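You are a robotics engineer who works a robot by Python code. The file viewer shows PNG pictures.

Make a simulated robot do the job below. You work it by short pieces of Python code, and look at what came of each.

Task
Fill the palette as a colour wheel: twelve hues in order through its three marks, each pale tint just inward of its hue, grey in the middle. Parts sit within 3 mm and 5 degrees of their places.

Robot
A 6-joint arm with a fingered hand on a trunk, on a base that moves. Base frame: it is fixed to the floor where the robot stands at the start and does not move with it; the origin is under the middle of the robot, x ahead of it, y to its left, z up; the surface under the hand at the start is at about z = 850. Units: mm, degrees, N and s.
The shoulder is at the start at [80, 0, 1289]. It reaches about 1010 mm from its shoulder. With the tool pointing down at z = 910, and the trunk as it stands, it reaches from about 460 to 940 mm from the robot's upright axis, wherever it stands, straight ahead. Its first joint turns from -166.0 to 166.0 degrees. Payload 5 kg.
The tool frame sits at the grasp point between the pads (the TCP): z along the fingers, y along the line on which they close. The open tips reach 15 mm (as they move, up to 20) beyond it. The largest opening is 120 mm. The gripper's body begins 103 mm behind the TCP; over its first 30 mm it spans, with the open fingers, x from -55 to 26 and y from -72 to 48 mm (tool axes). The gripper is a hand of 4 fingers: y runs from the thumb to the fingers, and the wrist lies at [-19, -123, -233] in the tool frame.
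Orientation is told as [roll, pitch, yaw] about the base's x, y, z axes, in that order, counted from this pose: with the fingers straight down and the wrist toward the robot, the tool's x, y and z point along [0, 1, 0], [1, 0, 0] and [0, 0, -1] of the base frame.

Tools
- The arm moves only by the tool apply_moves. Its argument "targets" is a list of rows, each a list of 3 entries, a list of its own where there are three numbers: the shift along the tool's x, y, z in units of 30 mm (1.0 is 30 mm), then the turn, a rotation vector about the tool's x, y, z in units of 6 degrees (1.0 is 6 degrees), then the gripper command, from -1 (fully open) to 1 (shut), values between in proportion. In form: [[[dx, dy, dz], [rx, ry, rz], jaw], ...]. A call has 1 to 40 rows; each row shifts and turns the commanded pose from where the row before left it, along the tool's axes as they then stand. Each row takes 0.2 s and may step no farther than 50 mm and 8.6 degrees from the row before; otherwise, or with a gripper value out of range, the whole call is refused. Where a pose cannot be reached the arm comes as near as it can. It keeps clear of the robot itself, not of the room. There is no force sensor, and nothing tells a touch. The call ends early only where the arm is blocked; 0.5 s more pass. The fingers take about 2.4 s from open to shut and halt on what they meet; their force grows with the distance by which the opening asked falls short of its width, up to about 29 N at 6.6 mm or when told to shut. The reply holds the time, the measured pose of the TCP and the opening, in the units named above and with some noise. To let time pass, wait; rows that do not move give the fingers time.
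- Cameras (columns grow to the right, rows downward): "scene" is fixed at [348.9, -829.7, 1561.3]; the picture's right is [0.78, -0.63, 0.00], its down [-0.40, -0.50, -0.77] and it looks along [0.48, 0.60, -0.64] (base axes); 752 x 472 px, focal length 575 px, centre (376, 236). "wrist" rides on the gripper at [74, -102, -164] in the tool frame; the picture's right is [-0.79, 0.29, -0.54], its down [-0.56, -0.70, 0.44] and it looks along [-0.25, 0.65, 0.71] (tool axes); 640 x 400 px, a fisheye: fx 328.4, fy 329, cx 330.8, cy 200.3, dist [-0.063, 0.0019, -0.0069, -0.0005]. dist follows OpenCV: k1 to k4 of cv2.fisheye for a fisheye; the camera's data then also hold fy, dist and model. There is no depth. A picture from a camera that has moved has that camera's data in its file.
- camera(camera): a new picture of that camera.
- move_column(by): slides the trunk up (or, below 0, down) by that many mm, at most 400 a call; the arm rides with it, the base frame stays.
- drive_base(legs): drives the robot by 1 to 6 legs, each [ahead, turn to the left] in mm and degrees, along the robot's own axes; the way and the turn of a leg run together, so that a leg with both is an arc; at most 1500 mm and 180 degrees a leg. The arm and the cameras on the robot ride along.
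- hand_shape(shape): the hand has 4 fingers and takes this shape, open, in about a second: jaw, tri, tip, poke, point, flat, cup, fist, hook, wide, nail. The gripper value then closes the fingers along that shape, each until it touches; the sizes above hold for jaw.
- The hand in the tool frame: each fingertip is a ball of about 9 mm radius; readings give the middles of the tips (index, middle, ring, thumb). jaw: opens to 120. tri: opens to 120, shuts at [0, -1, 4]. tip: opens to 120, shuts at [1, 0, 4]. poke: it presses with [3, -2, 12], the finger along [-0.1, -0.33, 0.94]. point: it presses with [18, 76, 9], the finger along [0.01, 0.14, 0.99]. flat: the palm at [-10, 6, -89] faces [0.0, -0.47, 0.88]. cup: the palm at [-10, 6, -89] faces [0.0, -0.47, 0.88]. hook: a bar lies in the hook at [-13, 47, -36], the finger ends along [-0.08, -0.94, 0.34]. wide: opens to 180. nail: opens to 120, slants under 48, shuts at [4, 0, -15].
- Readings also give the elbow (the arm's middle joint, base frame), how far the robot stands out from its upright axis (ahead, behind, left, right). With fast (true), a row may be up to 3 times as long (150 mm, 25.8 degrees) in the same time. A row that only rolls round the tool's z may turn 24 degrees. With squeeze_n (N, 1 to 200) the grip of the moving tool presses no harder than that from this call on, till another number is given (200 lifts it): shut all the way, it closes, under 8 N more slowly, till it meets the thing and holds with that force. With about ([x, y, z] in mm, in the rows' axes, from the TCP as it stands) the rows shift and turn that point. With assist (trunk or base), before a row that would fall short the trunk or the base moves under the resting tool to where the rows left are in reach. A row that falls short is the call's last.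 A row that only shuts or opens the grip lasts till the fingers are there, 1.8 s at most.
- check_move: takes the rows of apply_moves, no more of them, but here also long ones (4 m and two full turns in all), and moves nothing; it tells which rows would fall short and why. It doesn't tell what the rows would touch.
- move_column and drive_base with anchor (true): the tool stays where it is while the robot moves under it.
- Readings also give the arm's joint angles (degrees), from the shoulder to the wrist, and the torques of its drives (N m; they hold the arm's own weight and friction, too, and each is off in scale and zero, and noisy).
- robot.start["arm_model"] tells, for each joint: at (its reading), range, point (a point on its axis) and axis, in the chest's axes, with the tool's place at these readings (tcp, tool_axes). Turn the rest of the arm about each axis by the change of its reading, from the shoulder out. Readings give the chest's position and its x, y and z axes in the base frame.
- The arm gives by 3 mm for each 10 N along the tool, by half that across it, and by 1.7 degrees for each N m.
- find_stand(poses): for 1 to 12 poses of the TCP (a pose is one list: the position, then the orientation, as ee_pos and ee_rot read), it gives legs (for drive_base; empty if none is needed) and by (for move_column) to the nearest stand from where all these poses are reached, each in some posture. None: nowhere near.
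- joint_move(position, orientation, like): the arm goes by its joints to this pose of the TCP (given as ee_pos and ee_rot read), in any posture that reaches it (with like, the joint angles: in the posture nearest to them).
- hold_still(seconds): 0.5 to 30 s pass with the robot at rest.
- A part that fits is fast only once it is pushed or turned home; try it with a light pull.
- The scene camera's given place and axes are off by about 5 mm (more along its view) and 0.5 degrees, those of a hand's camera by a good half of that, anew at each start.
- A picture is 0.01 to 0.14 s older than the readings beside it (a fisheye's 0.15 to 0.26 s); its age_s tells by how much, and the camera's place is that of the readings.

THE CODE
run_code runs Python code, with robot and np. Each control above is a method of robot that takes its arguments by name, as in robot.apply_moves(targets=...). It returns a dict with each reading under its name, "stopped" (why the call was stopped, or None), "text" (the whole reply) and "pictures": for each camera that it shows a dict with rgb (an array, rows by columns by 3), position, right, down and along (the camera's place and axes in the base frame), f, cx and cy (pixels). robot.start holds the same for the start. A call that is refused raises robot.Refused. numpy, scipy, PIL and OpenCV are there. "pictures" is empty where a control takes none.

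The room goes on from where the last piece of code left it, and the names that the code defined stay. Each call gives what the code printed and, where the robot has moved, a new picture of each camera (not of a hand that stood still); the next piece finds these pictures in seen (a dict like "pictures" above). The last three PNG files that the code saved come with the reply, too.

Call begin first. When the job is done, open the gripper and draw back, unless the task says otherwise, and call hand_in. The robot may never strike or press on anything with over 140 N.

Request:
begin()

```text
The code runs in /workdir/runs/start0.
time: 0.0
ee_pos: [696.1, 163.3, 1077.6]
ee_rot: [0.0, 0.1, -0.1]
opening: 119.6
shape: jaw
fingertips: [[7.9, 68.2, 4.5], [-13.8, 69.3, 4.9], [-35.7, 68.9, -0.8], [-0.5, -68.8, 2.3]]
joint angles: [-16.4, 45.3, 0.0, 106.1, -10.8, -115.2, 8.6]
joint torques: [0.0, 27.08, -0.28, 8.49, -0.18, 1.19, 0.17]
elbow: [384.0, 89.0, 1031.4]
trunk travel left (down, up): [-568.0, 272.0]
robot x, y, heading: [-0.9, 0.7, 0.0]
stands out: [787.0, 296.0, 338.0, 338.0]
chest position: [0.8, -0.7, 1288.5]
chest axes: [[1.0, 0.0, -0.0001], [0.0, 1.0, -0.0001], [0.0001, 0.0001, 1.0]]
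at 0 s; pictures: scene, wrist
```

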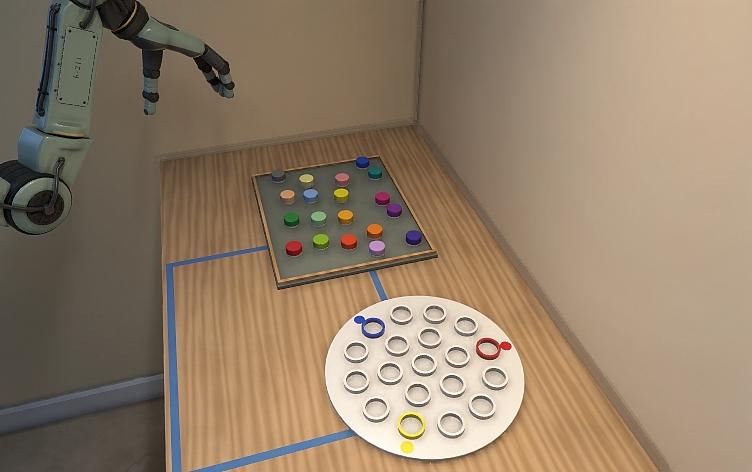

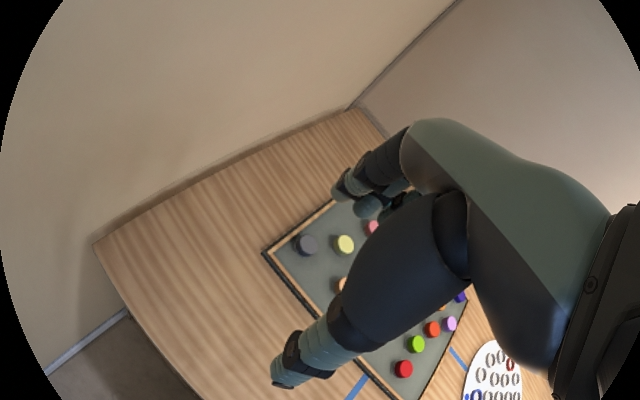

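```python
import numpy as np, cv2, json
from PIL import Image
s=robot.start
print(s.keys())
for k,v in s.items():
    if k not in('pictures',): print(k, v)
for k,p in s['pictures'].items():
    print(k,{a:b for a,b in p.items() if a!='rgb'})
im=s['pictures']['scene']['rgb']
Image.fromarray(im[140:300,240:450]).resize((1260,960),Image.BICUBIC).save('tray.png')
Image.fromarray(im[285:470,315:535]).resize((1100,925),Image.BICUBIC).save('pal.png')
import time
```

```text
dict_keys(['stopped', 'text', 'time', 'ee_pos', 'ee_rot', 'opening', 'shape', 'fingertips', 'joint angles', 'joint torques', 'elbow', 'trunk travel left (down, up)', 'robot x, y, heading', 'stands out', 'chest position', 'chest axes', 'pictures', 'arm_model'])
stopped None
text time: 0.0
ee_pos: [696.1, 163.3, 1077.6]
ee_rot: [0.0, 0.1, -0.1]
opening: 119.6
shape: jaw
fingertips: [[7.9, 68.2, 4.5], [-13.8, 69.3, 4.9], [-35.7, 68.9, -0.8], [-0.5, -68.8, 2.3]]
joint angles: [-16.4, 45.3, 0.0, 106.1, -10.8, -115.2, 8.6]
joint torques: [0.0, 27.08, -0.28, 8.49, -0.18, 1.19, 0.17]
elbow: [384.0, 89.0, 1031.4]
trunk travel left (down, up): [-568.0, 272.0]
robot x, y, heading: [-0.9, 0.7, 0.0]
stands out: [787.0, 296.0, 338.0, 338.0]
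chest position: [0.8, -0.7, 1288.5]
chest axes: [[1.0, 0.0, -0.0001], [0.0, 1.0, -0.0001], [0.0001, 0.0001, 1.0]]
time 0.0
ee_pos [696.1, 163.3, 1077.6]
ee_rot [0.0, 0.1, -0.1]
opening 119.6
shape jaw
fingertips [[7.9, 68.2, 4.5], [-13.8, 69.3, 4.9], [-35.7, 68.9, -0.8], [-0.5, -68.8, 2.3]]
joint angles [-16.4, 45.3, 0.0, 106.1, -10.8, -115.2, 8.6]
joint torques [0.0, 27.08, -0.28, 8.49, -0.18, 1.19, 0.17]
elbow [384.0, 89.0, 1031.4]
trunk travel left (down, up) [-568.0, 272.0]
robot x, y, heading [-0.9, 0.7, 0.0]
stands out [787.0, 296.0, 338.0, 338.0]
chest position [0.8, -0.7, 1288.5]
chest axes [[1.0, 0.0, -0.0001], [0.0, 1.0, -0.0001], [0.0001, 0.0001, 1.0]]
arm_model {'at': [-16.35, 45.34, 0.0, 106.09, -10.78, -115.17, 8.56], 'range': [[-164.0, 164.0], [-66.0, 124.0], [0.0, 0.0], [2.0, 147.0], [-164.0, 164.0], [-115.0, 115.0], [-172.0, 172.0]], 'point': [[79.9, -0.1, 105.1], [79.9, -0.1, 0.1], [163.2, 24.4, -85.8], [383.9, 89.1, -258.5], [466.4, 113.3, -181.5], [572.4, 144.4, 21.5], [614.5, 144.5, -34.4]], 'axis': [[0.0001, 0.0001, -1.0], [0.2815, -0.9595, 0.0], [0.0, 0.0, 0.0], [0.2815, -0.9595, 0.0], [0.4588, 0.1346, 0.8783], [0.1189, -0.9889, 0.0894], [0.6019, 0.0002, -0.7986]], 'slides': [False, False, False, False, False, False, False], 'tcp': [695.3, 163.9, -211.5], 'tool_axes': [[-0.0001, 1.0, 0.0001], [1.0, 0.0001, 0.0001], [0.0001, 0.0001, -1.0]]}
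scene {'position': array([ 348.9, -829.7, 1561.3]), 'right': array([ 0.7783, -0.6279,  0.    ]), 'down': array([-0.4   , -0.4958, -0.7708]), 'along': array([ 0.484 ,  0.5999, -0.637 ]), 'f': 574.7, 'cx': 376.0, 'cy': 236.0, 'age_s': 0.076}
wrist {'position': array([ 593.6,  236.1, 1242.2]), 'right': array([ 0.2877, -0.7895,  0.5421]), 'down': array([-0.7008, -0.5594, -0.4427]), 'along': array([ 0.6528, -0.2525, -0.7143]), 'f': 328.4, 'cx': 330.8, 'cy': 200.3, 'fy': 329.0, 'dist': array([-0.063 ,  0.0019, -0.0069, -0.0005]), 'model': 'fisheye', 'age_s': 0.199}
at 0 s; pictures: tray.png, pal.png
```

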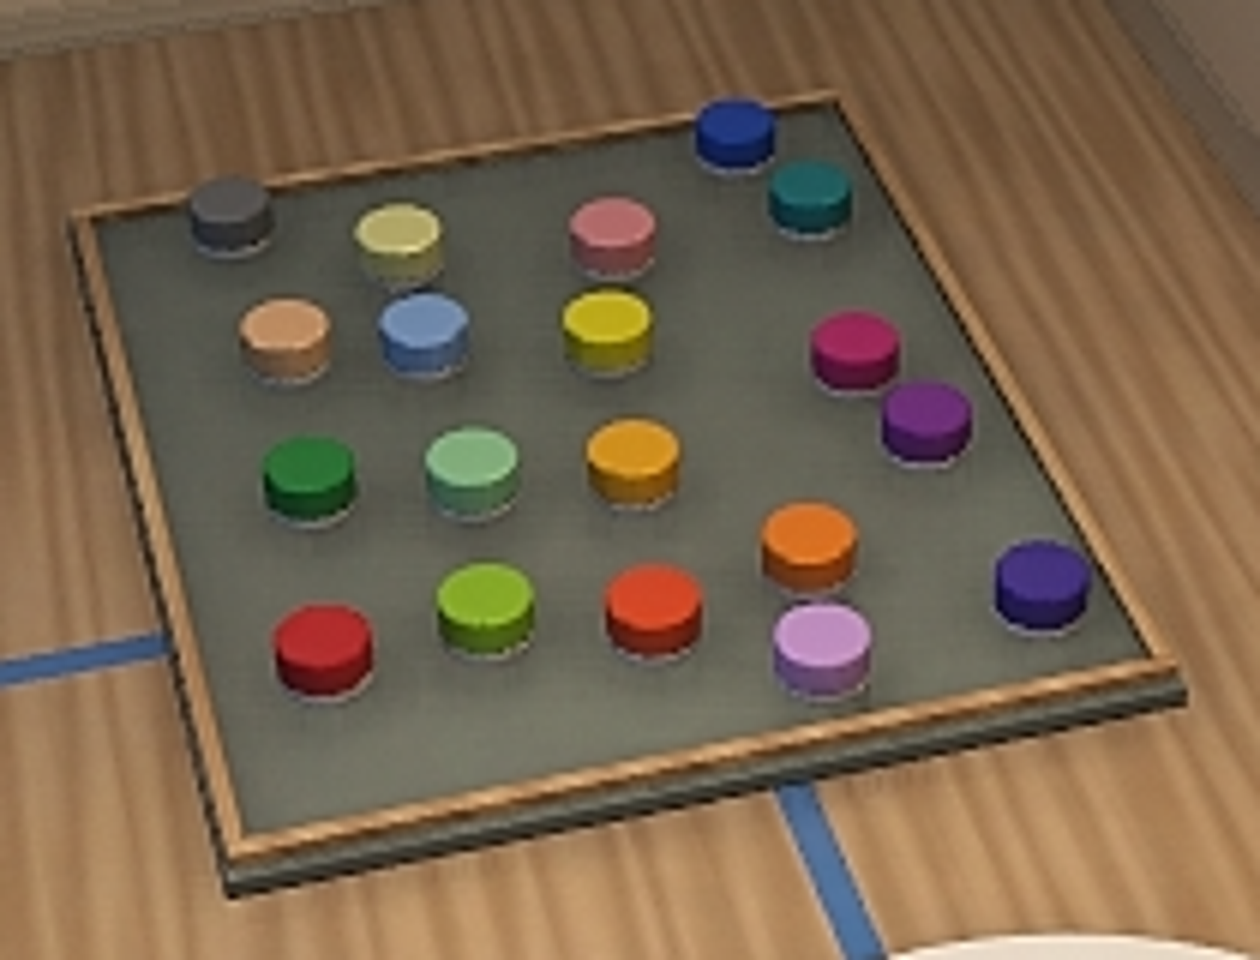

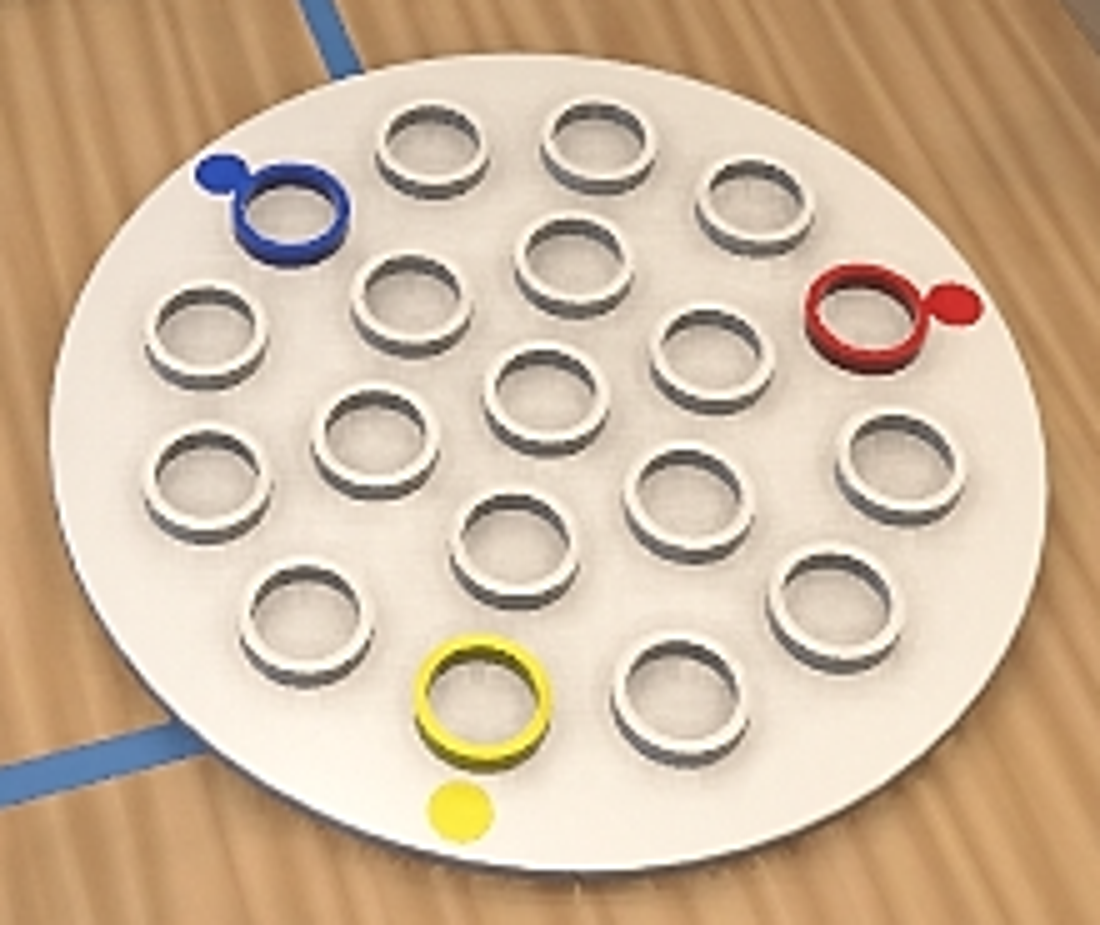

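```python
from scipy.spatial.transform import Rotation as Rot
SC=dict(s['pictures']['scene'])
def ray(c,u,v):
    if c.get('model')=='fisheye':
        K=np.array([[c['f'],0,c['cx']],[0,c['fy'],c['cy']],[0,0,1]])
        x=(u-c['cx'])/c['f']; y=(v-c['cy'])/c['fy']; td=np.hypot(x,y); t=td; k=c['dist']
        for _ in range(20):
            f=t*(1+k[0]*t**2+k[1]*t**4+k[2]*t**6+k[3]*t**8)-td
            t-=f/(1+3*k[0]*t**2+5*k[1]*t**4+7*k[2]*t**6+9*k[3]*t**8)
        d=np.array([x/max(td,1e-9)*np.sin(t),y/max(td,1e-9)*np.sin(t),np.cos(t)])
    else:
        d=np.array([(u-c['cx'])/c['f'],(v-c['cy'])/c['f'],1])
    d=d[0]*c['right']+d[1]*c['down']+d[2]*c['along']
    return d/np.linalg.norm(d)
def bp(c,u,v,z):
    d=ray(c,u,v); return c['position']+d*(z-c['position'][2])/d[2]
def proj(c,P):
    P=np.asarray(P,float)-c['position']
    x=P@c['right'];y=P@c['down'];z=P@c['along']
    if c.get('model')=='fisheye':
        r=np.hypot(x,y); t=np.arctan2(r,z); k=c['dist']
        td=t*(1+k[0]*t**2+k[1]*t**4+k[2]*t**6+k[3]*t**8)
        return np.stack([c['cx']+c['f']*td*x/np.maximum(r,1e-9),c['cy']+c['fy']*td*y/np.maximum(r,1e-9)],-1)
    return np.stack([c['cx']+c['f']*x/z,c['cy']+c['f']*y/z],-1)
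tr={'grey':(231,203),'t_yellow':(399,229),'t_red':(612,222),'blue':(735,122),'teal':(810,185),'t_orange':(286,324),'t_blue':(424,318),'yellow':(608,314),'magenta':(855,338),'violet':(927,406),'green':(309,463),'t_green':(472,455),'amber':(633,446),'orange':(809,530),'indigo':(1042,569),'red':(324,633),'lime':(486,592),'vermilion':(654,594),'t_violet':(822,632)}
for k,(u,v) in tr.items():
    U=240+(u+.5)/6-.5;V=140+(v+.5)/6-.5
    print(k,bp(SC,U,V,875).round(1))
print('dia',np.linalg.norm(bp(SC,240+274/6,140+633/6,875)-bp(SC,240+374/6,140+633/6,875)))
for u,v in [(72,215),(838,92),(1185,662),(228,862)]: print(bp(SC,240+u/6,140+v/6,862).round())
pr={'c':(546,392),'blue':(291,207),'red':(866,311),'yellow':(483,696)}
for k,(u,v) in pr.items(): print(k,bp(SC,315+(u+.5)/5-.5,285+(v+.5)/5-.5,862).round(1))
print('ring',np.linalg.norm(bp(SC,315+415/5,285+696/5,862)-bp(SC,315+551/5,285+696/5,862)),np.linalg.norm(bp(SC,315+429/5,285+696/5,862)-bp(SC,315+538/5,285+696/5,862)))
for u,v in [(161,160),(415,125),(660,470),(166,470)]: print(bp(SC,u,v,850).round())
r=robot.camera(camera='scene'); print(r.keys(), r['text'])
```

```text
grey [839.  114.5 875. ]
t_yellow [876.8  62.5 875. ]
t_red [938.5  18.5 875. ]
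blue [1013.6   43.6  875. ]
teal [1008.6   -7.2  875. ]
t_orange [814.2  38.  875. ]
t_blue [853.1  11.3 875. ]
yellow [903.7 -26.6 875. ]
magenta [960.9 -90.9 875. ]
violet [ 955.  -135.9  875. ]
green [778.3 -33.2 875. ]
t_green [822. -63. 875.]
amber [865.8 -92.2 875. ]
orange [ 883.2 -162.6  875. ]
indigo [ 927.8 -223.7  875. ]
red [ 735.9 -108.6  875. ]
lime [ 785.7 -123.6  875. ]
vermilion [ 825.8 -157.2  875. ]
t_violet [ 855.  -204.1  875. ]
dia 30.63253189609623
[799. 160. 862.]
[1070.   50.  862.]
[ 943. -275.  862.]
[ 666. -165.  862.]
c [ 747.6 -450.2  862. ]
blue [ 733.8 -344.5  862. ]
red [ 845.9 -489.5  862. ]
yellow [ 664.3 -515.5  862. ]
ring 37.212375534220214 29.82462450904424
[676. 367. 850.]
[1244.  122.  850.]
[ 877. -764.  850.]
[ 376. -360.  850.]
dict_keys(['stopped', 'text', 'taken', 'pictures']) taken
at 0 s; pictures: none, as the robot has not moved
```

```python
AM=s['arm_model']
R0=np.array([[0,1,0],[1,0,0],[0,0,-1.]]).T
def rotm(rpy): return Rot.from_euler('xyz',rpy,degrees=True).as_matrix()@R0
def rpy(R): return Rot.from_matrix(R@R0.T).as_euler('xyz',degrees=True)
JI=[0,1,3,4,5,6]
AX=np.array(AM['axis']);PT=np.array(AM['point']);AT=np.array(AM['at']);RG=np.array(AM['range'])
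def fk(q,jac=False):
    R=np.eye(3);t=np.zeros(3);ax=[];pt=[]
    for i in JI:
        a=AX[i]/np.linalg.norm(AX[i])
        ax.append(R@a);pt.append(R@PT[i]+t)
        Ri=Rot.from_rotvec(a*np.radians(q[i]-AT[i])).as_matrix()
        t=t+R@(PT[i]-Ri@PT[i]);R=R@Ri
    p=R@np.array(AM['tcp'])+t; Rt=R@np.array(AM['tool_axes']).T
    if jac:
        J=np.array([np.r_[np.cross(a,p-o),a*300] for a,o in zip(ax,pt)]).T
        return p,Rt,J,pt
    return p,Rt
def ik(p,R,q0=None):
    q=AT.copy() if q0 is None else np.array(q0,float)
    for it in range(60):
        pp,Rt,J,_=fk(q,True)
        e=np.r_[p-pp,300*Rot.from_matrix(R@Rt.T).as_rotvec()]
        if np.linalg.norm(e)<0.3: break
        dq=np.degrees(np.linalg.solve(J.T@J+100*np.eye(6),J.T@e))
        dq*=min(1,15/np.abs(dq).max())
        q[JI]+=dq
    return q,np.linalg.norm(e)
for dz in [0,100,200]:
  print('trunk',dz)
  for r_ in [550,650,750,850,900]:
    out=[]
    for z in [880,980]:
      for yaw in [0,45,90]:
        q,e=ik(np.array([r_,0,z-1288.5-dz]),rotm([0,0,yaw]))
        m=min(min(q[i]-RG[i][0],RG[i][1]-q[i]) for i in JI)
        out.append(f"{z}/{yaw}: m{m:.0f} q5={q[5]:.0f} q3={q[3]:.0f} e{e:.0f}")
    print(r_,' | '.join(out))
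print(robot.find_stand(poses=[[1013,43,880,0,0,-20],[839,114,880,0,0,-20],[735,-108,880,0,0,-20],[846,-490,880,0,0,-30],[747,-556,880,0,0,-30],[640,-450,880,0,0,-30]]))
```

```text
trunk 0
550 880/0: m15 q5=-100 q3=130 e0 | 880/45: m5 q5=-110 q3=120 e0 | 880/90: m-12 q5=-127 q3=102 e0 | 980/0: m-4 q5=-119 q3=136 e0 | 980/45: m-8 q5=-123 q3=125 e0 | 980/90: m-20 q5=-135 q3=107 e0
650 880/0: m20 q5=-95 q3=113 e0 | 880/45: m13 q5=-102 q3=101 e0 | 880/90: m-3 q5=-118 q3=79 e0 | 980/0: m5 q5=-110 q3=118 e0 | 980/45: m1 q5=-114 q3=106 e0 | 980/90: m-12 q5=-127 q3=84 e0
750 880/0: m29 q5=-86 q3=92 e0 | 880/45: m22 q5=-93 q3=78 e0 | 880/90: m11 q5=-104 q3=44 e0 | 980/0: m16 q5=-99 q3=98 e0 | 980/45: m12 q5=-103 q3=84 e0 | 980/90: m1 q5=-114 q3=53 e0
850 880/0: m41 q5=-74 q3=66 e0 | 880/45: m39 q5=-76 q3=42 e0 | 880/90: m11 q5=-88 q3=13 e58 | 980/0: m29 q5=-86 q3=72 e0 | 980/45: m27 q5=-88 q3=51 e0 | 980/90: m10 q5=-93 q3=12 e44
900 880/0: m44 q5=-64 q3=46 e0 | 880/45: m22 q5=-67 q3=24 e20 | 880/90: m5 q5=-85 q3=7 e104 | 980/0: m39 q5=-76 q3=54 e0 | 980/45: m16 q5=-72 q3=18 e7 | 980/90: m3 q5=-90 q3=5 e92
trunk 100
550 880/0: m27 q5=-82 q3=120 e0 | 880/45: m19 q5=-96 q3=110 e0 | 880/90: m-1 q5=-116 q3=92 e0 | 980/0: m15 q5=-100 q3=130 e0 | 980/45: m5 q5=-110 q3=120 e0 | 980/90: m-12 q5=-127 q3=102 e0
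650 880/0: m36 q5=-79 q3=104 e0 | 880/45: m25 q5=-90 q3=92 e0 | 880/90: m8 q5=-107 q3=68 e0 | 980/0: m20 q5=-95 q3=113 e0 | 980/45: m13 q5=-102 q3=101 e0 | 980/90: m-3 q5=-118 q3=79 e0
750 880/0: m43 q5=-72 q3=83 e0 | 880/45: m35 q5=-80 q3=68 e0 | 880/90: m10 q5=-84 q3=12 e1 | 980/0: m29 q5=-86 q3=92 e0 | 980/45: m22 q5=-93 q3=78 e0 | 980/90: m11 q5=-104 q3=44 e0
850 880/0: m51 q5=-59 q3=53 e0 | 880/45: m4 q5=-54 q3=6 e5 | 880/90: m12 q5=-81 q3=14 e83 | 980/0: m41 q5=-74 q3=66 e0 | 980/45: m39 q5=-76 q3=42 e0 | 980/90: m11 q5=-88 q3=13 e58
900 880/0: m16 q5=-41 q3=18 e0 | 880/45: m22 q5=-60 q3=24 e46 | 880/90: m5 q5=-78 q3=7 e126 | 980/0: m44 q5=-64 q3=46 e0 | 980/45: m22 q5=-67 q3=24 e20 | 980/90: m5 q5=-85 q3=7 e104
trunk 200
550 880/0: m41 q5=-65 q3=106 e0 | 880/45: m34 q5=-81 q3=97 e0 | 880/90: m11 q5=-104 q3=78 e0 | 980/0: m27 q5=-82 q3=120 e0 | 980/45: m19 q5=-96 q3=110 e0 | 980/90: m-1 q5=-116 q3=92 e0
650 880/0: m52 q5=-63 q3=90 e0 | 880/45: m39 q5=-76 q3=78 e0 | 880/90: m22 q5=-93 q3=50 e0 | 980/0: m36 q5=-79 q3=104 e0 | 980/45: m25 q5=-90 q3=92 e0 | 980/90: m8 q5=-107 q3=68 e0
750 880/0: m59 q5=-56 q3=68 e0 | 880/45: m47 q5=-65 q3=49 e0 | 880/90: m-3 q5=-70 q3=-1 e38 | 980/0: m43 q5=-72 q3=83 e0 | 980/45: m35 q5=-80 q3=68 e0 | 980/90: m10 q5=-84 q3=12 e1
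850 880/0: m19 q5=-35 q3=21 e0 | 880/45: m-1 q5=-43 q3=1 e46 | 880/90: m11 q5=-72 q3=13 e112 | 980/0: m51 q5=-59 q3=53 e0 | 980/45: m4 q5=-54 q3=6 e5 | 980/90: m12 q5=-81 q3=14 e83
900 880/0: m-4 q5=-21 q3=-2 e38 | 880/45: m-4 q5=-38 q3=-2 e81 | 880/90: m5 q5=-71 q3=7 e158 | 980/0: m16 q5=-41 q3=18 e0 | 980/45: m22 q5=-60 q3=24 e46 | 980/90: m5 q5=-78 q3=7 e126
{'stopped': None, 'text': 'legs: [[0.0, -26.6], [167.7, 0.0], [0.0, 26.6]]\nby: 0.0', 'legs': [[0.0, -26.6], [167.7, 0.0], [0.0, 26.6]], 'by': 0.0, 'pictures': {}}
at 0 s; pictures: scene, wrist
```

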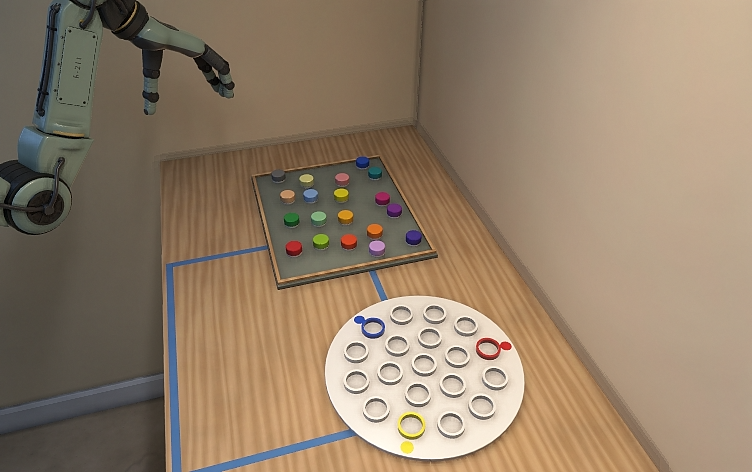

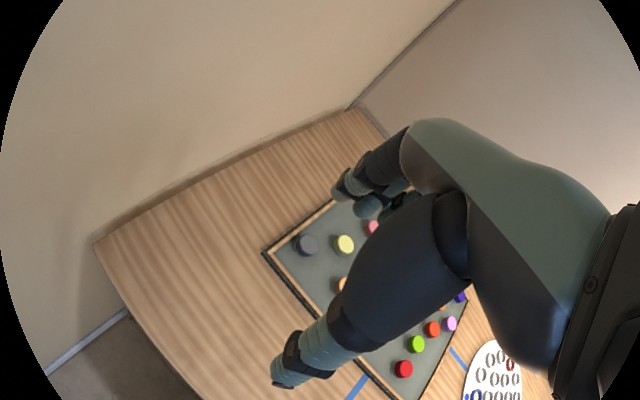

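```python
ST={'r':s}
def upd(r):
    ST['r']=r; return r
def brief(r=None):
    r=r or ST['r']
    print('t',r['time'],'pos',r['ee_pos'],'rot',r['ee_rot'],'open',r['opening'],'stopped',r['stopped'],'q',r['joint angles'],'elbow',r['elbow'])
def save(name,rgb,box=None,k=1):
    im=Image.fromarray(np.asarray(rgb).astype(np.uint8))
    if box: im=im.crop(box)
    if k!=1: im=im.resize((int(im.width*k),int(im.height*k)),Image.BICUBIC)
    im.save(name)
ims=[]
for sh in ['tri','tip']:
    r=upd(robot.hand_shape(shape=sh)); print(sh,r['opening'],r['fingertips'])
    for j in [-0.2,0.2,0.5]:
        r=upd(robot.apply_moves(targets=[[[0,0,0],[0,0,0],j]]*2)); print(j,r['time'],r['opening'],r['fingertips'],r['ee_pos'],r['ee_rot'])
    ims.append((r['pictures']['wrist']['rgb'],r['pictures']['scene']['rgb']))
print(r['text'])
save('a.png',np.vstack([ims[0][0],ims[1][0]]),k=1.5)
save('b.png',np.hstack([ims[0][1][:140,90:260],ims[1][1][:140,90:260]]),k=4)
```

```text
tri 118.7 [[10.9, 67.8, 4.3], [-10.8, 68.7, 5.2], [-32.5, -8.1, -62.7], [0.4, -70.5, 2.0]]
-0.2 2.7 71.6 [[10.9, 44.0, 5.8], [-11.6, 45.5, 4.2], [-33.9, -8.8, -65.3], [-0.3, -45.8, 4.0]] [696.0, 163.3, 1077.6] [0.0, 0.1, -0.1]
0.2 4.0 46.6 [[11.0, 32.2, 5.4], [-12.2, 33.3, 4.2], [-33.9, -8.8, -65.3], [0.1, -33.7, 3.7]] [696.0, 163.4, 1077.6] [0.0, 0.1, -0.1]
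0.5 5.3 29.6 [[11.3, 22.3, 4.7], [-12.4, 24.3, 5.0], [-33.9, -8.8, -65.3], [-0.7, -25.0, 2.6]] [696.0, 163.3, 1077.6] [0.0, 0.1, -0.1]
Traceback (most recent call last):
  File "code4", line 18, in <module>
    ims.append((r['pictures']['wrist']['rgb'],r['pictures']['scene']['rgb']))
                ~~~~~~~~~~~~~^^^^^^^^^
KeyError: 'wrist'
at 5 s; pictures: scene, wrist
```

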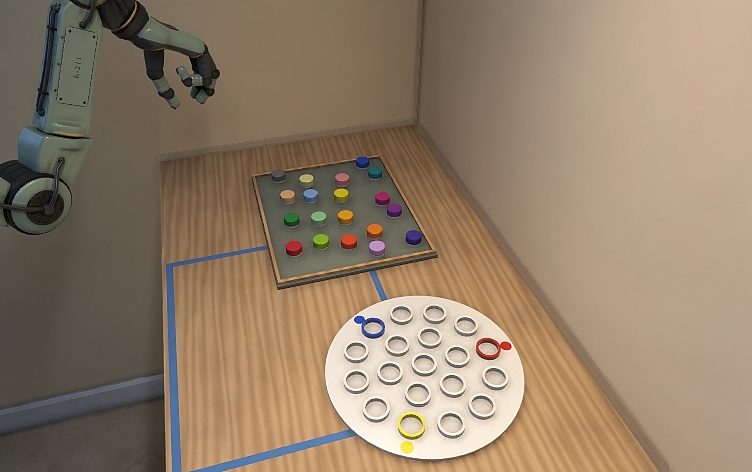

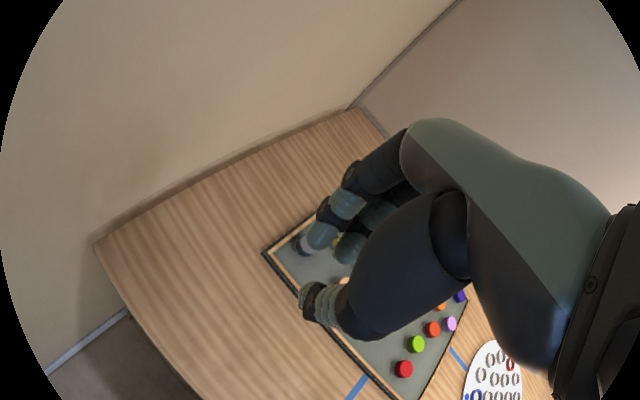

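```python
def cam(n): 
    return robot.camera(camera=n)['pictures'][n]
ims=[(cam('wrist')['rgb'],cam('scene')['rgb'])]
for sh in ['nail','tip']:
    r=upd(robot.hand_shape(shape=sh)); print(sh,r['opening'],r['fingertips'])
    for j in [0.2,0.35,0.5]:
        r=upd(robot.apply_moves(targets=[[[0,0,0],[0,0,0],j]]*2)); print(j,r['time'],r['opening'],r['fingertips'],r['ee_pos'],r['ee_rot'])
    ims.append((cam('wrist')['rgb'],cam('scene')['rgb']))
print(r['text'])
save('a.png',np.hstack([i[0][150:370,260:440] for i in ims]),k=3)
save('b.png',np.hstack([i[1][:130,120:240] for i in ims]),k=4.5)
```

```text
nail 118.7 [[1.3, 68.4, 3.6], [-10.6, -4.4, -53.0], [-33.9, -8.8, -65.3], [-0.7, -69.8, 2.8]]
0.2 8.1 47.6 [[1.3, 32.6, -15.2], [-10.6, -3.8, -56.5], [-33.9, -8.8, -65.3], [2.8, -33.9, -16.7]] [696.0, 163.3, 1077.6] [0.0, 0.1, -0.1]
0.35 9.1 39.0 [[3.3, 29.3, -15.5], [-12.0, -3.7, -55.5], [-33.3, -8.4, -66.4], [1.5, -29.5, -17.1]] [696.0, 163.3, 1077.6] [0.0, 0.1, -0.1]
0.5 10.2 29.6 [[3.6, 23.9, -14.7], [-11.3, -4.1, -54.2], [-33.4, -8.4, -64.8], [2.3, -24.6, -15.4]] [696.0, 163.4, 1077.6] [0.0, 0.1, -0.1]
tip 116.2 [[-0.1, 67.0, 4.1], [-11.3, -4.1, -54.2], [-33.4, -8.4, -64.8], [0.7, -68.8, 3.0]]
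0.2 13.3 47.4 [[0.3, 32.7, 5.4], [-11.6, -4.8, -55.4], [-33.4, -8.4, -64.8], [-0.2, -33.6, 3.5]] [696.0, 163.3, 1077.6] [0.0, 0.1, -0.1]
0.35 14.4 35.9 [[-0.1, 27.3, 4.5], [-11.7, -4.4, -55.3], [-33.4, -7.9, -65.7], [0.4, -29.5, 4.9]] [696.0, 163.3, 1077.6] [0.0, 0.1, -0.1]
0.5 15.4 30.8 [[1.0, 23.2, 4.1], [-10.9, -4.4, -54.8], [-33.0, -8.2, -64.7], [-0.2, -23.2, 3.0]] [696.0, 163.3, 1077.6] [0.0, 0.1, -0.1]
time: 15.4
ee_pos: [696.0, 163.3, 1077.6]
ee_rot: [0.0, 0.1, -0.1]
opening: 30.8
shape: tip
fingertips: [[1.0, 23.2, 4.1], [-10.9, -4.4, -54.8], [-33.0, -8.2, -64.7], [-0.2, -23.2, 3.0]]
joint angles: [-16.4, 45.3, 0.0, 106.1, -10.8, -115.2, 8.6]
joint torques: [0.21, 27.22, -0.19, 8.7, -0.19, 1.1, 0.11]
elbow: [384.0, 89.0, 1031.4]
joints allow a turn about the tool's z of: [0.0, -50.0]
trunk travel left (down, up): [-568.0, 272.0]
robot x, y, heading: [-0.9, 0.7, 0.0]
stands out: [751.0, 296.0, 338.0, 338.0]
chest position: [0.8, -0.7, 1288.5]
chest axes: [[1.0, 0.0, -0.0001], [0.0, 1.0, -0.0001], [0.0001, 0.0001, 1.0]]
at 15 s; pictures: scene, wrist, a.png, b.png
```

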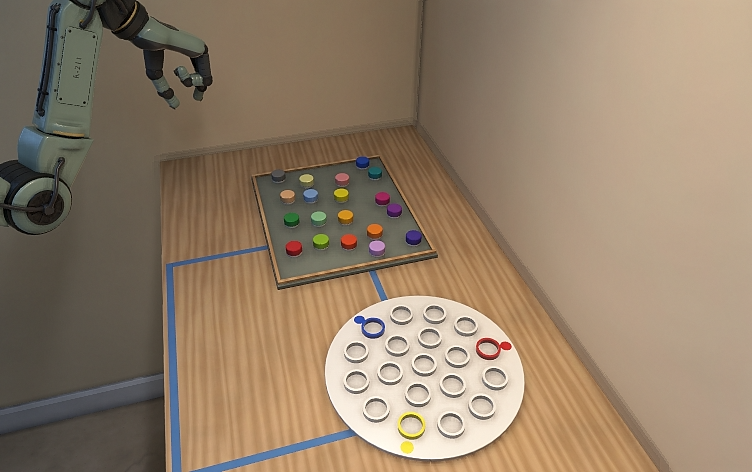

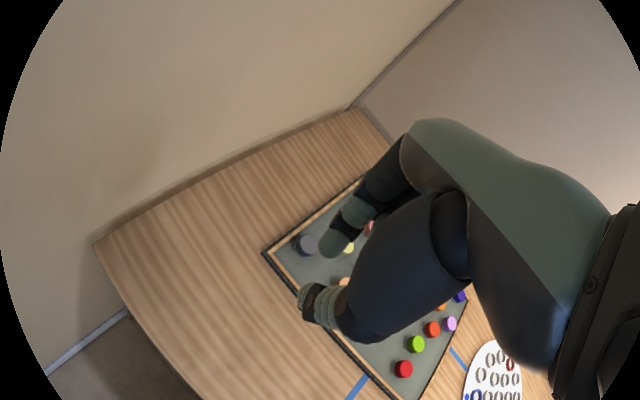

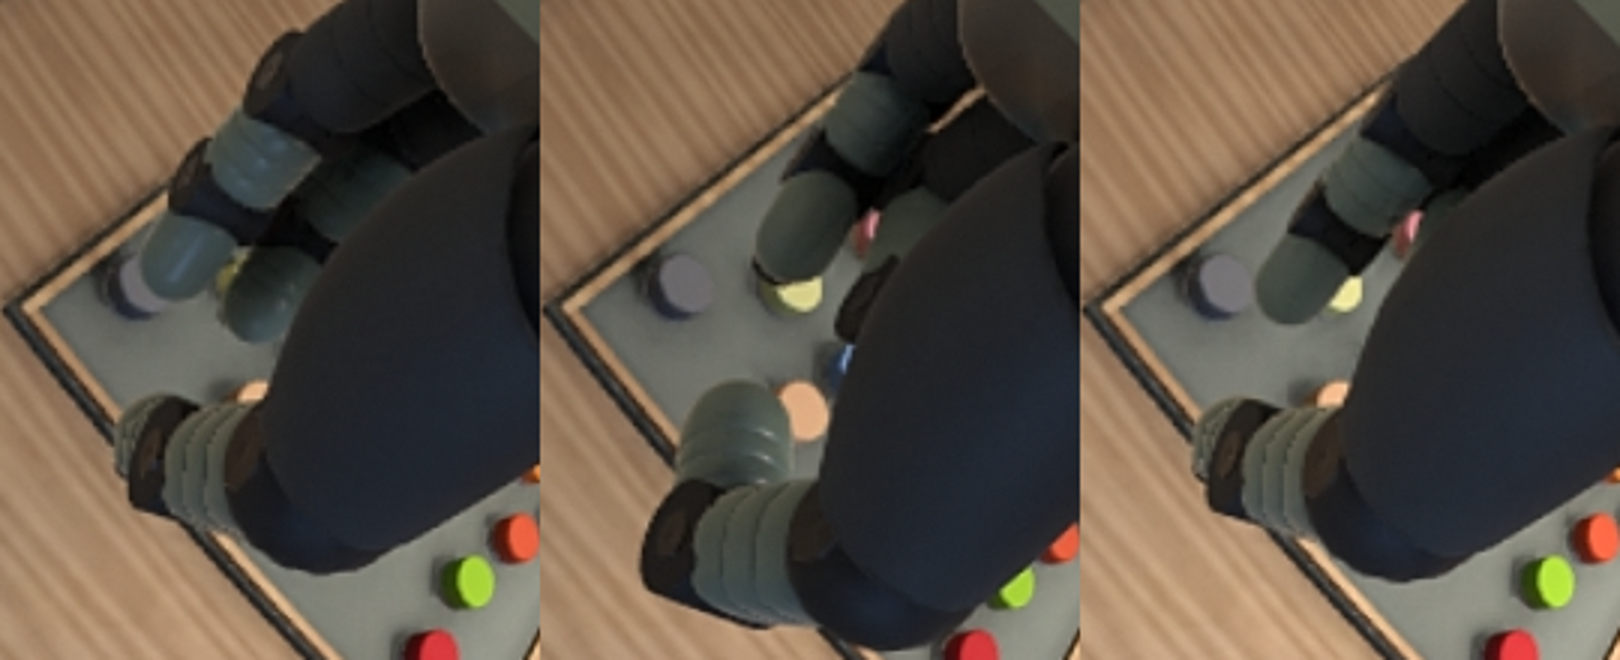

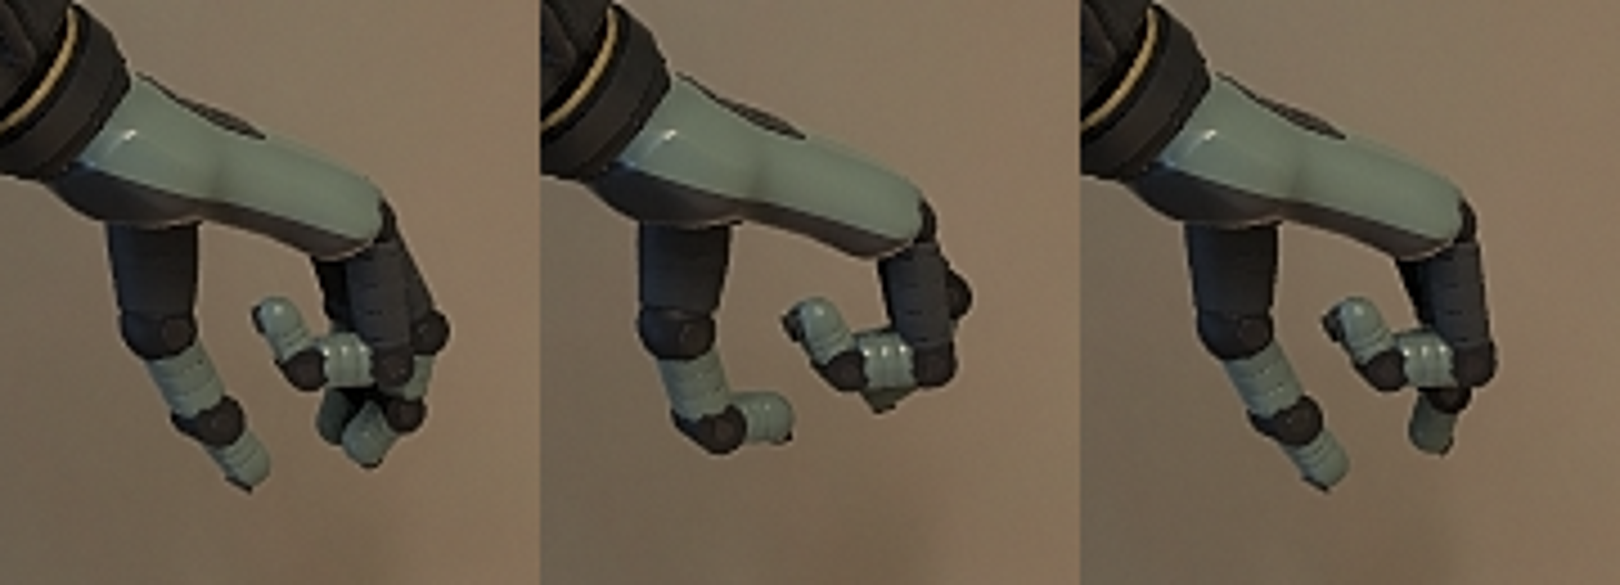

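```python
JAW={'j':0.5}
def jaw_for(w): return 1-w/60.
def pose(r=None):
    r=r or ST['r']; return np.array(r['ee_pos'],float),rotm(r['ee_rot'])
def mkrows(p0,Ra,wps,jaw):
    # wps: list of (p,R,step_mm,step_deg)
    rows=[]
    for (p1,Rb,sm,sd) in wps:
        p1=np.array(p1,float)
        rv=Rot.from_matrix(Ra.T@Rb).as_rotvec()
        n=max(1,int(np.ceil(np.linalg.norm(p1-p0)/sm-1e-6)),int(np.ceil(np.degrees(np.linalg.norm(rv))/sd-1e-6)))
        for i in range(n):
            Ri=Ra@Rot.from_rotvec(rv*i/n).as_matrix()
            rows.append([list(map(float,Ri.T@(p1-p0)/n/30)),list(map(float,np.degrees(rv)/n/6)),float(jaw)])
        p0,Ra=p1,Rb
    return rows
def path(wps,jaw=None,check=True,**kw):
    if jaw is not None: JAW['j']=jaw
    p0,Ra=pose()
    rows=mkrows(p0,Ra,wps,JAW['j'])
    while rows:
        r=upd(robot.apply_moves(targets=rows[:40],**kw)); rows=rows[40:]
        if r['stopped']: 
            print('STOPPED',r['text']); raise RuntimeError('stopped')
    return r
def goto(p,ang,jaw=None,sm=35,sd=7,**kw):
    R=rotm(ang) if np.ndim(ang)==1 else (rotm([0,0,ang]) if np.ndim(ang)==0 else ang)
    return path([(p,R,sm,sd)],jaw,**kw)
def chk(p,ang):
    R=rotm(ang) if np.ndim(ang)==1 else (rotm([0,0,ang]) if np.ndim(ang)==0 else ang)
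    p0,Ra=pose()
    return robot.check_move(targets=mkrows(p0,Ra,[(p,R,200,30)],JAW['j']))['text']
r=upd(robot.move_column(by=60)); brief()
print(chk([720,-200,1080],-15))
r=goto([720,-200,1080],-15); brief()
r=goto([720,-200,1080],-15); brief()
print(r['text'])
```

```text
t 16.8 pos [696.0, 164.7, 1136.9] rot [0.0, 0.1, -0.1] open 31.5 stopped None q [-16.3, 45.3, 0.0, 106.1, -10.8, -115.1, 8.6] elbow [386.8, 88.5, 1088.6]
every row is in reach
fingertips at the last pose, as now bent (base frame): [[743.0, -206.0, 1077.0], [713.0, -210.0, 1135.0], [704.0, -230.0, 1145.0], [696.0, -194.0, 1077.0]]
t 19.5 pos [722.0, -199.1, 1079.5] rot [0.0, -0.1, -14.5] open 31.5 stopped None q [19.9, 42.6, 0.0, 97.8, 3.4, -103.4, -3.5] elbow [367.2, -106.3, 1076.4]
t 20.0 pos [719.9, -201.4, 1080.0] rot [0.0, -0.2, -15.4] open 31.5 stopped None q [20.0, 42.4, 0.0, 98.3, 2.9, -103.5, -3.0] elbow [363.2, -101.3, 1072.5]
time: 20.0
ee_pos: [719.9, -201.4, 1080.0]
ee_rot: [0.0, -0.2, -15.4]
opening: 31.5
shape: tip
fingertips: [[1.0, 23.2, 4.1], [-10.9, -4.4, -54.8], [-33.0, -8.2, -64.7], [0.9, -24.8, 3.1]]
joint angles: [20.0, 42.4, 0.0, 98.3, 2.9, -103.5, -3.0]
joint torques: [-0.55, 27.19, 0.17, 9.86, 0.03, 1.15, 0.19]
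elbow: [363.2, -101.3, 1072.5]
joints allow a turn about the tool's z of: [60.0, -80.0]
trunk travel left (down, up): [-628.0, 212.0]
robot x, y, heading: [-0.9, 0.7, 0.0]
stands out: [777.0, 296.0, 338.0, 338.0]
chest position: [-1.3, 0.3, 1349.6]
chest axes: [[1.0, 0.0, 0.0], [0.0, 1.0, -0.0001], [0.0, 0.0001, 1.0]]
at 20 s; pictures: scene, wrist
```

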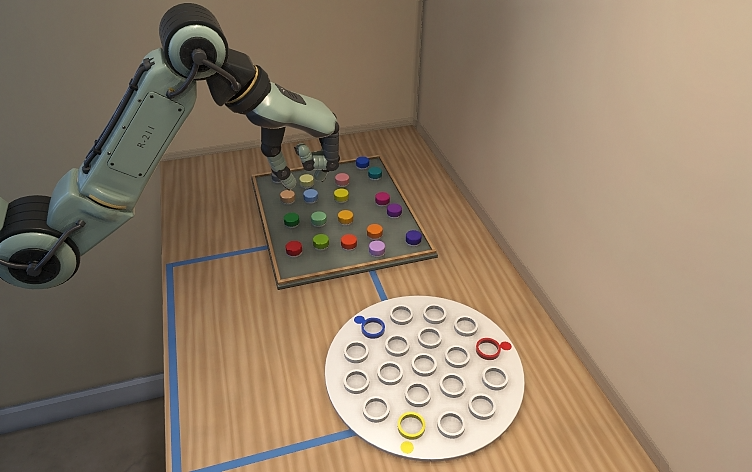

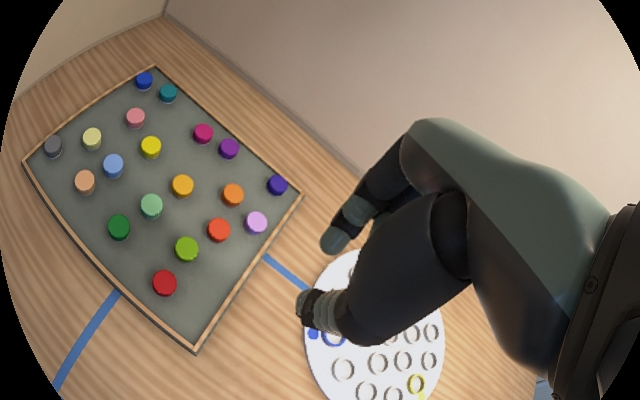

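```python
r=upd(robot.move_column(by=200)); brief()
print(chk([500,-60,1080],[0,10,0]))
print(chk([480,-60,1050],[0,15,20]))
```

```text
t 22.9 pos [720.6, -202.3, 1280.0] rot [0.0, -0.1, -15.5] open 31.5 stopped None q [20.0, 42.6, 0.0, 98.3, 2.9, -103.8, -3.0] elbow [367.3, -106.8, 1272.0]
every row is in reach
fingertips at the last pose, as now bent (base frame): [[520.0, -58.0, 1073.0], [504.0, -70.0, 1136.0], [502.0, -92.0, 1146.0], [473.0, -59.0, 1082.0]]
every row is in reach
fingertips at the last pose, as now bent (base frame): [[498.0, -51.0, 1041.0], [492.0, -66.0, 1105.0], [498.0, -87.0, 1116.0], [455.0, -68.0, 1054.0]]
at 23 s; pictures: scene, wrist
```

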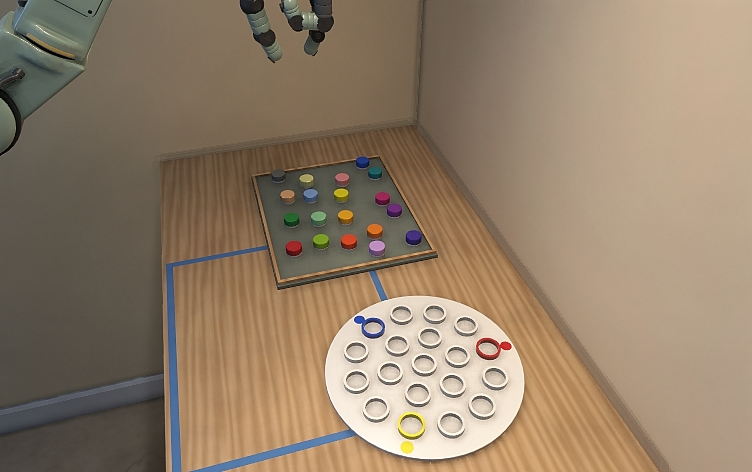

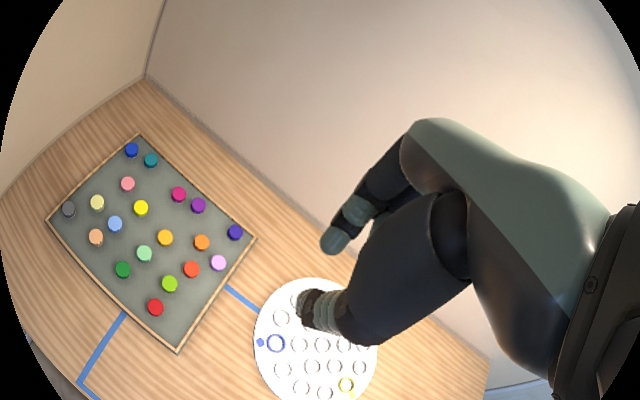

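```python
OBS=[]
OBS.append(dict(cam=seen['wrist'],r=ST['r']))
print(chk([440,-60,1050],[0,28,-10]))
r=goto([520,-60,1080],[0,10,-10]); brief()
print(chk([440,-60,1050],[0,28,-10]))
r=goto([460,-60,1050],[0,22,-10]); brief()
print(r['text'])
w=cam('wrist'); save('a.png',w['rgb'],k=2)
```

```text
would fall short: row 2 (row 2: joint 5 at its end (1 is at the shoulder); short by 195.0 mm and 15.0 degrees; no clear posture reaches the last pose from here; it does with the base -100.0 mm ahead and 0.0 to the left; it does with the tool turned by [7.0, -12.0, -5.0] degrees about the base axes; with assist the robot looks for a place from which the rows are in reach)
fingertips at the last pose, as now bent (base frame): [[457.0, -61.0, 1037.0], [458.0, -74.0, 1101.0], [456.0, -96.0, 1112.0], [415.0, -55.0, 1060.0]]
t 25.4 pos [517.4, -57.3, 1080.4] rot [0.1, 9.8, -9.6] open 31.5 stopped None q [10.1, 4.9, 0.0, 124.4, 0.3, -102.3, -0.3] elbow [152.5, -14.7, 1143.5]
would fall short: row 1 (row 1: joint 5 at its end (1 is at the shoulder); short by 9.0 mm and 2.0 degrees; no clear posture reaches the last pose from here; it does with the base -100.0 mm ahead and 0.0 to the left; it does with the tool turned by [7.0, -12.0, -5.0] degrees about the base axes; with assist the robot looks for a place from which the rows are in reach)
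fingertips at the last pose, as now bent (base frame): [[459.0, -64.0, 1036.0], [461.0, -76.0, 1101.0], [458.0, -98.0, 1112.0], [418.0, -58.0, 1060.0]]
t 26.2 pos [461.2, -60.1, 1048.9] rot [0.3, 22.3, -10.1] open 31.5 stopped None q [12.2, 3.3, 0.0, 122.6, 0.8, -111.2, -1.6] elbow [140.6, -10.0, 1143.6]
time: 26.2
ee_pos: [461.2, -60.1, 1048.9]
ee_rot: [0.3, 22.3, -10.1]
opening: 31.5
shape: tip
fingertips: [[1.0, 23.2, 4.1], [-10.9, -4.4, -54.8], [-33.0, -8.2, -64.7], [0.9, -24.8, 3.1]]
joint angles: [12.2, 3.3, 0.0, 122.6, 0.8, -111.2, -1.6]
joint torques: [0.51, 12.66, 0.05, 9.93, 0.15, 0.4, 0.11]
elbow: [140.6, -10.0, 1143.6]
joints allow a turn about the tool's z of: [30.0, -30.0]
trunk travel left (down, up): [-828.0, 12.0]
robot x, y, heading: [-0.9, 0.7, 0.0]
stands out: [546.0, 296.0, 338.0, 338.0]
chest position: [1.6, -0.1, 1546.9]
chest axes: [[1.0, 0.0, -0.0001], [0.0, 1.0, 0.0], [0.0001, 0.0, 1.0]]
at 26 s; pictures: scene, wrist, a.png
```

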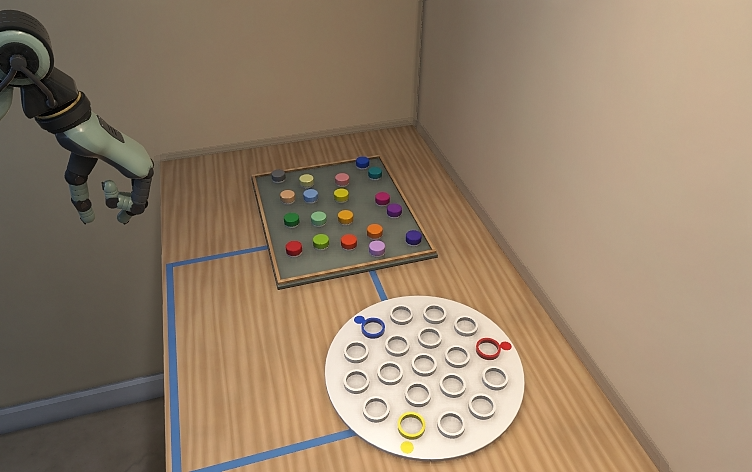

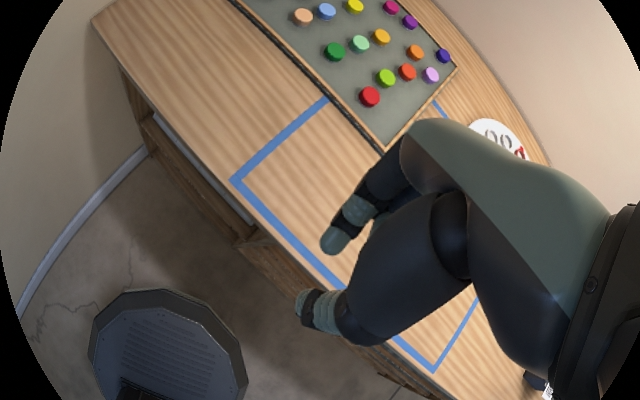

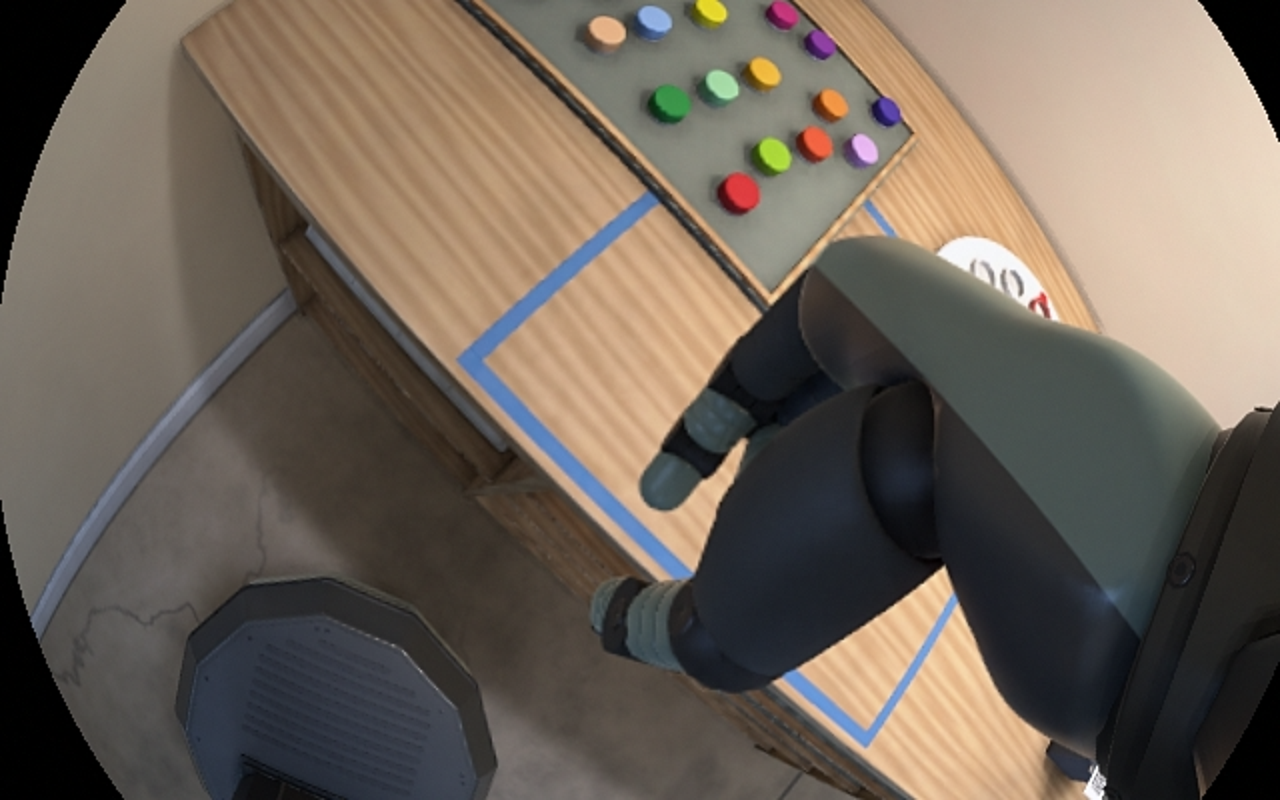

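```python
nrm=np.array([.924,-.381,0]);tng=np.array([.381,.924,0])
for z in [0,100,200,300]:
    print('z',z,[bp(w,u/2,v/2,z)[:2].round().tolist() for u,v in [(176,712),(188,635),(245,582),(325,576),(405,605),(470,680),(497,765)]])
for u,v in [(300,312),(470,492),(790,775)]:
    P=bp(w,u/2,v/2,0);print('foot',P.round(),P@nrm,P@tng)
for u,v in [(182,42),(470,385),(880,770)]:
    P=bp(w,u/2,v/2,850);print('edge',P.round(),P@nrm,P@tng)
for u,v in [(40,625),(280,308)]:
    P=bp(w,u/2,v/2,40);print('wall',P.round(),P@nrm,P@tng)
```

```text
z 0 [[-188.0, 338.0], [-3.0, 343.0], [161.0, 253.0], [245.0, 104.0], [256.0, -59.0], [159.0, -224.0], [-4.0, -331.0]]
z 100 [[-137.0, 312.0], [33.0, 317.0], [184.0, 234.0], [261.0, 97.0], [271.0, -53.0], [182.0, -205.0], [32.0, -303.0]]
z 200 [[-86.0, 286.0], [69.0, 290.0], [207.0, 214.0], [277.0, 89.0], [286.0, -47.0], [205.0, -186.0], [68.0, -275.0]]
z 300 [[-35.0, 260.0], [105.0, 264.0], [229.0, 195.0], [292.0, 82.0], [301.0, -41.0], [228.0, -166.0], [104.0, -247.0]]
foot [679. 352.   0.] 493.3440489141995 584.2623990057339
foot [ 506. -101.    0.] 506.00085826079106 99.03465154647218
foot [  111. -1028.     0.] 494.57356274853794 -907.752726307348
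edge [660. 352. 850.] 475.4156751535287 576.5585858303422
edge [521.   3. 850.] 480.16222193924057 201.65172403258754
edge [ 351. -409.  850.] 479.6821897097751 -244.18967417095772
wall [-200.  727.   40.] -461.50311642365614 595.9096987918825
wall [661. 384.  40.] 464.9900438619889 606.3981088396644
at 26 s; pictures: none, as the robot has not moved
```

```python
r=goto([620,-120,1150],[0,0,-15]); brief()
r=upd(robot.drive_base(legs=[[60,0]])); brief(); print(r['robot x, y, heading'])
r=upd(robot.drive_base(legs=[[60,0]])); brief(); print(r['robot x, y, heading'])
r=upd(robot.move_column(by=-120)); brief()
print(r['text'])
```

```text
t 27.8 pos [620.2, -119.5, 1151.7] rot [-0.2, 0.1, -15.1] open 31.5 stopped None q [14.3, 18.1, 0.0, 117.1, -0.7, -98.3, 0.5] elbow [238.9, -39.8, 1173.6]
t 29.4 pos [679.2, -119.1, 1153.1] rot [-0.2, -0.1, -15.1] open 31.5 stopped None q [14.2, 18.0, 0.0, 117.2, -0.8, -98.2, 0.5] elbow [295.1, -40.5, 1171.1]
[58.4, 2.3, 0.1]
t 30.9 pos [734.4, -119.3, 1153.1] rot [-0.2, -0.1, -15.2] open 31.5 stopped None q [14.2, 18.0, 0.0, 117.2, -0.8, -98.2, 0.5] elbow [354.0, -37.3, 1169.7]
[118.0, 2.0, -0.1]
t 33.0 pos [735.9, -119.9, 1033.4] rot [-0.2, -0.1, -15.2] open 31.5 stopped None q [14.3, 17.9, 0.0, 117.2, -0.7, -98.1, 0.5] elbow [355.3, -40.9, 1052.0]
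time: 33.0
ee_pos: [735.9, -119.9, 1033.4]
ee_rot: [-0.2, -0.1, -15.2]
opening: 31.5
shape: tip
fingertips: [[1.0, 23.2, 4.1], [-10.9, -4.4, -54.8], [-33.0, -8.2, -64.7], [0.9, -24.8, 3.1]]
joint angles: [14.3, 17.9, 0.0, 117.2, -0.7, -98.1, 0.5]
joint torques: [0.36, 18.58, -0.33, 10.0, 0.08, 1.25, 0.14]
elbow: [355.3, -40.9, 1052.0]
trunk travel left (down, up): [-706.0, 134.0]
robot x, y, heading: [117.8, 2.0, -0.1]
stands out: [677.0, 296.0, 338.0, 338.0]
chest position: [117.1, 1.1, 1427.7]
chest axes: [[1.0, -0.0002, 0.0001], [0.0002, 1.0, -0.0001], [-0.0001, 0.0001, 1.0]]
at 33 s; pictures: scene, wrist
```

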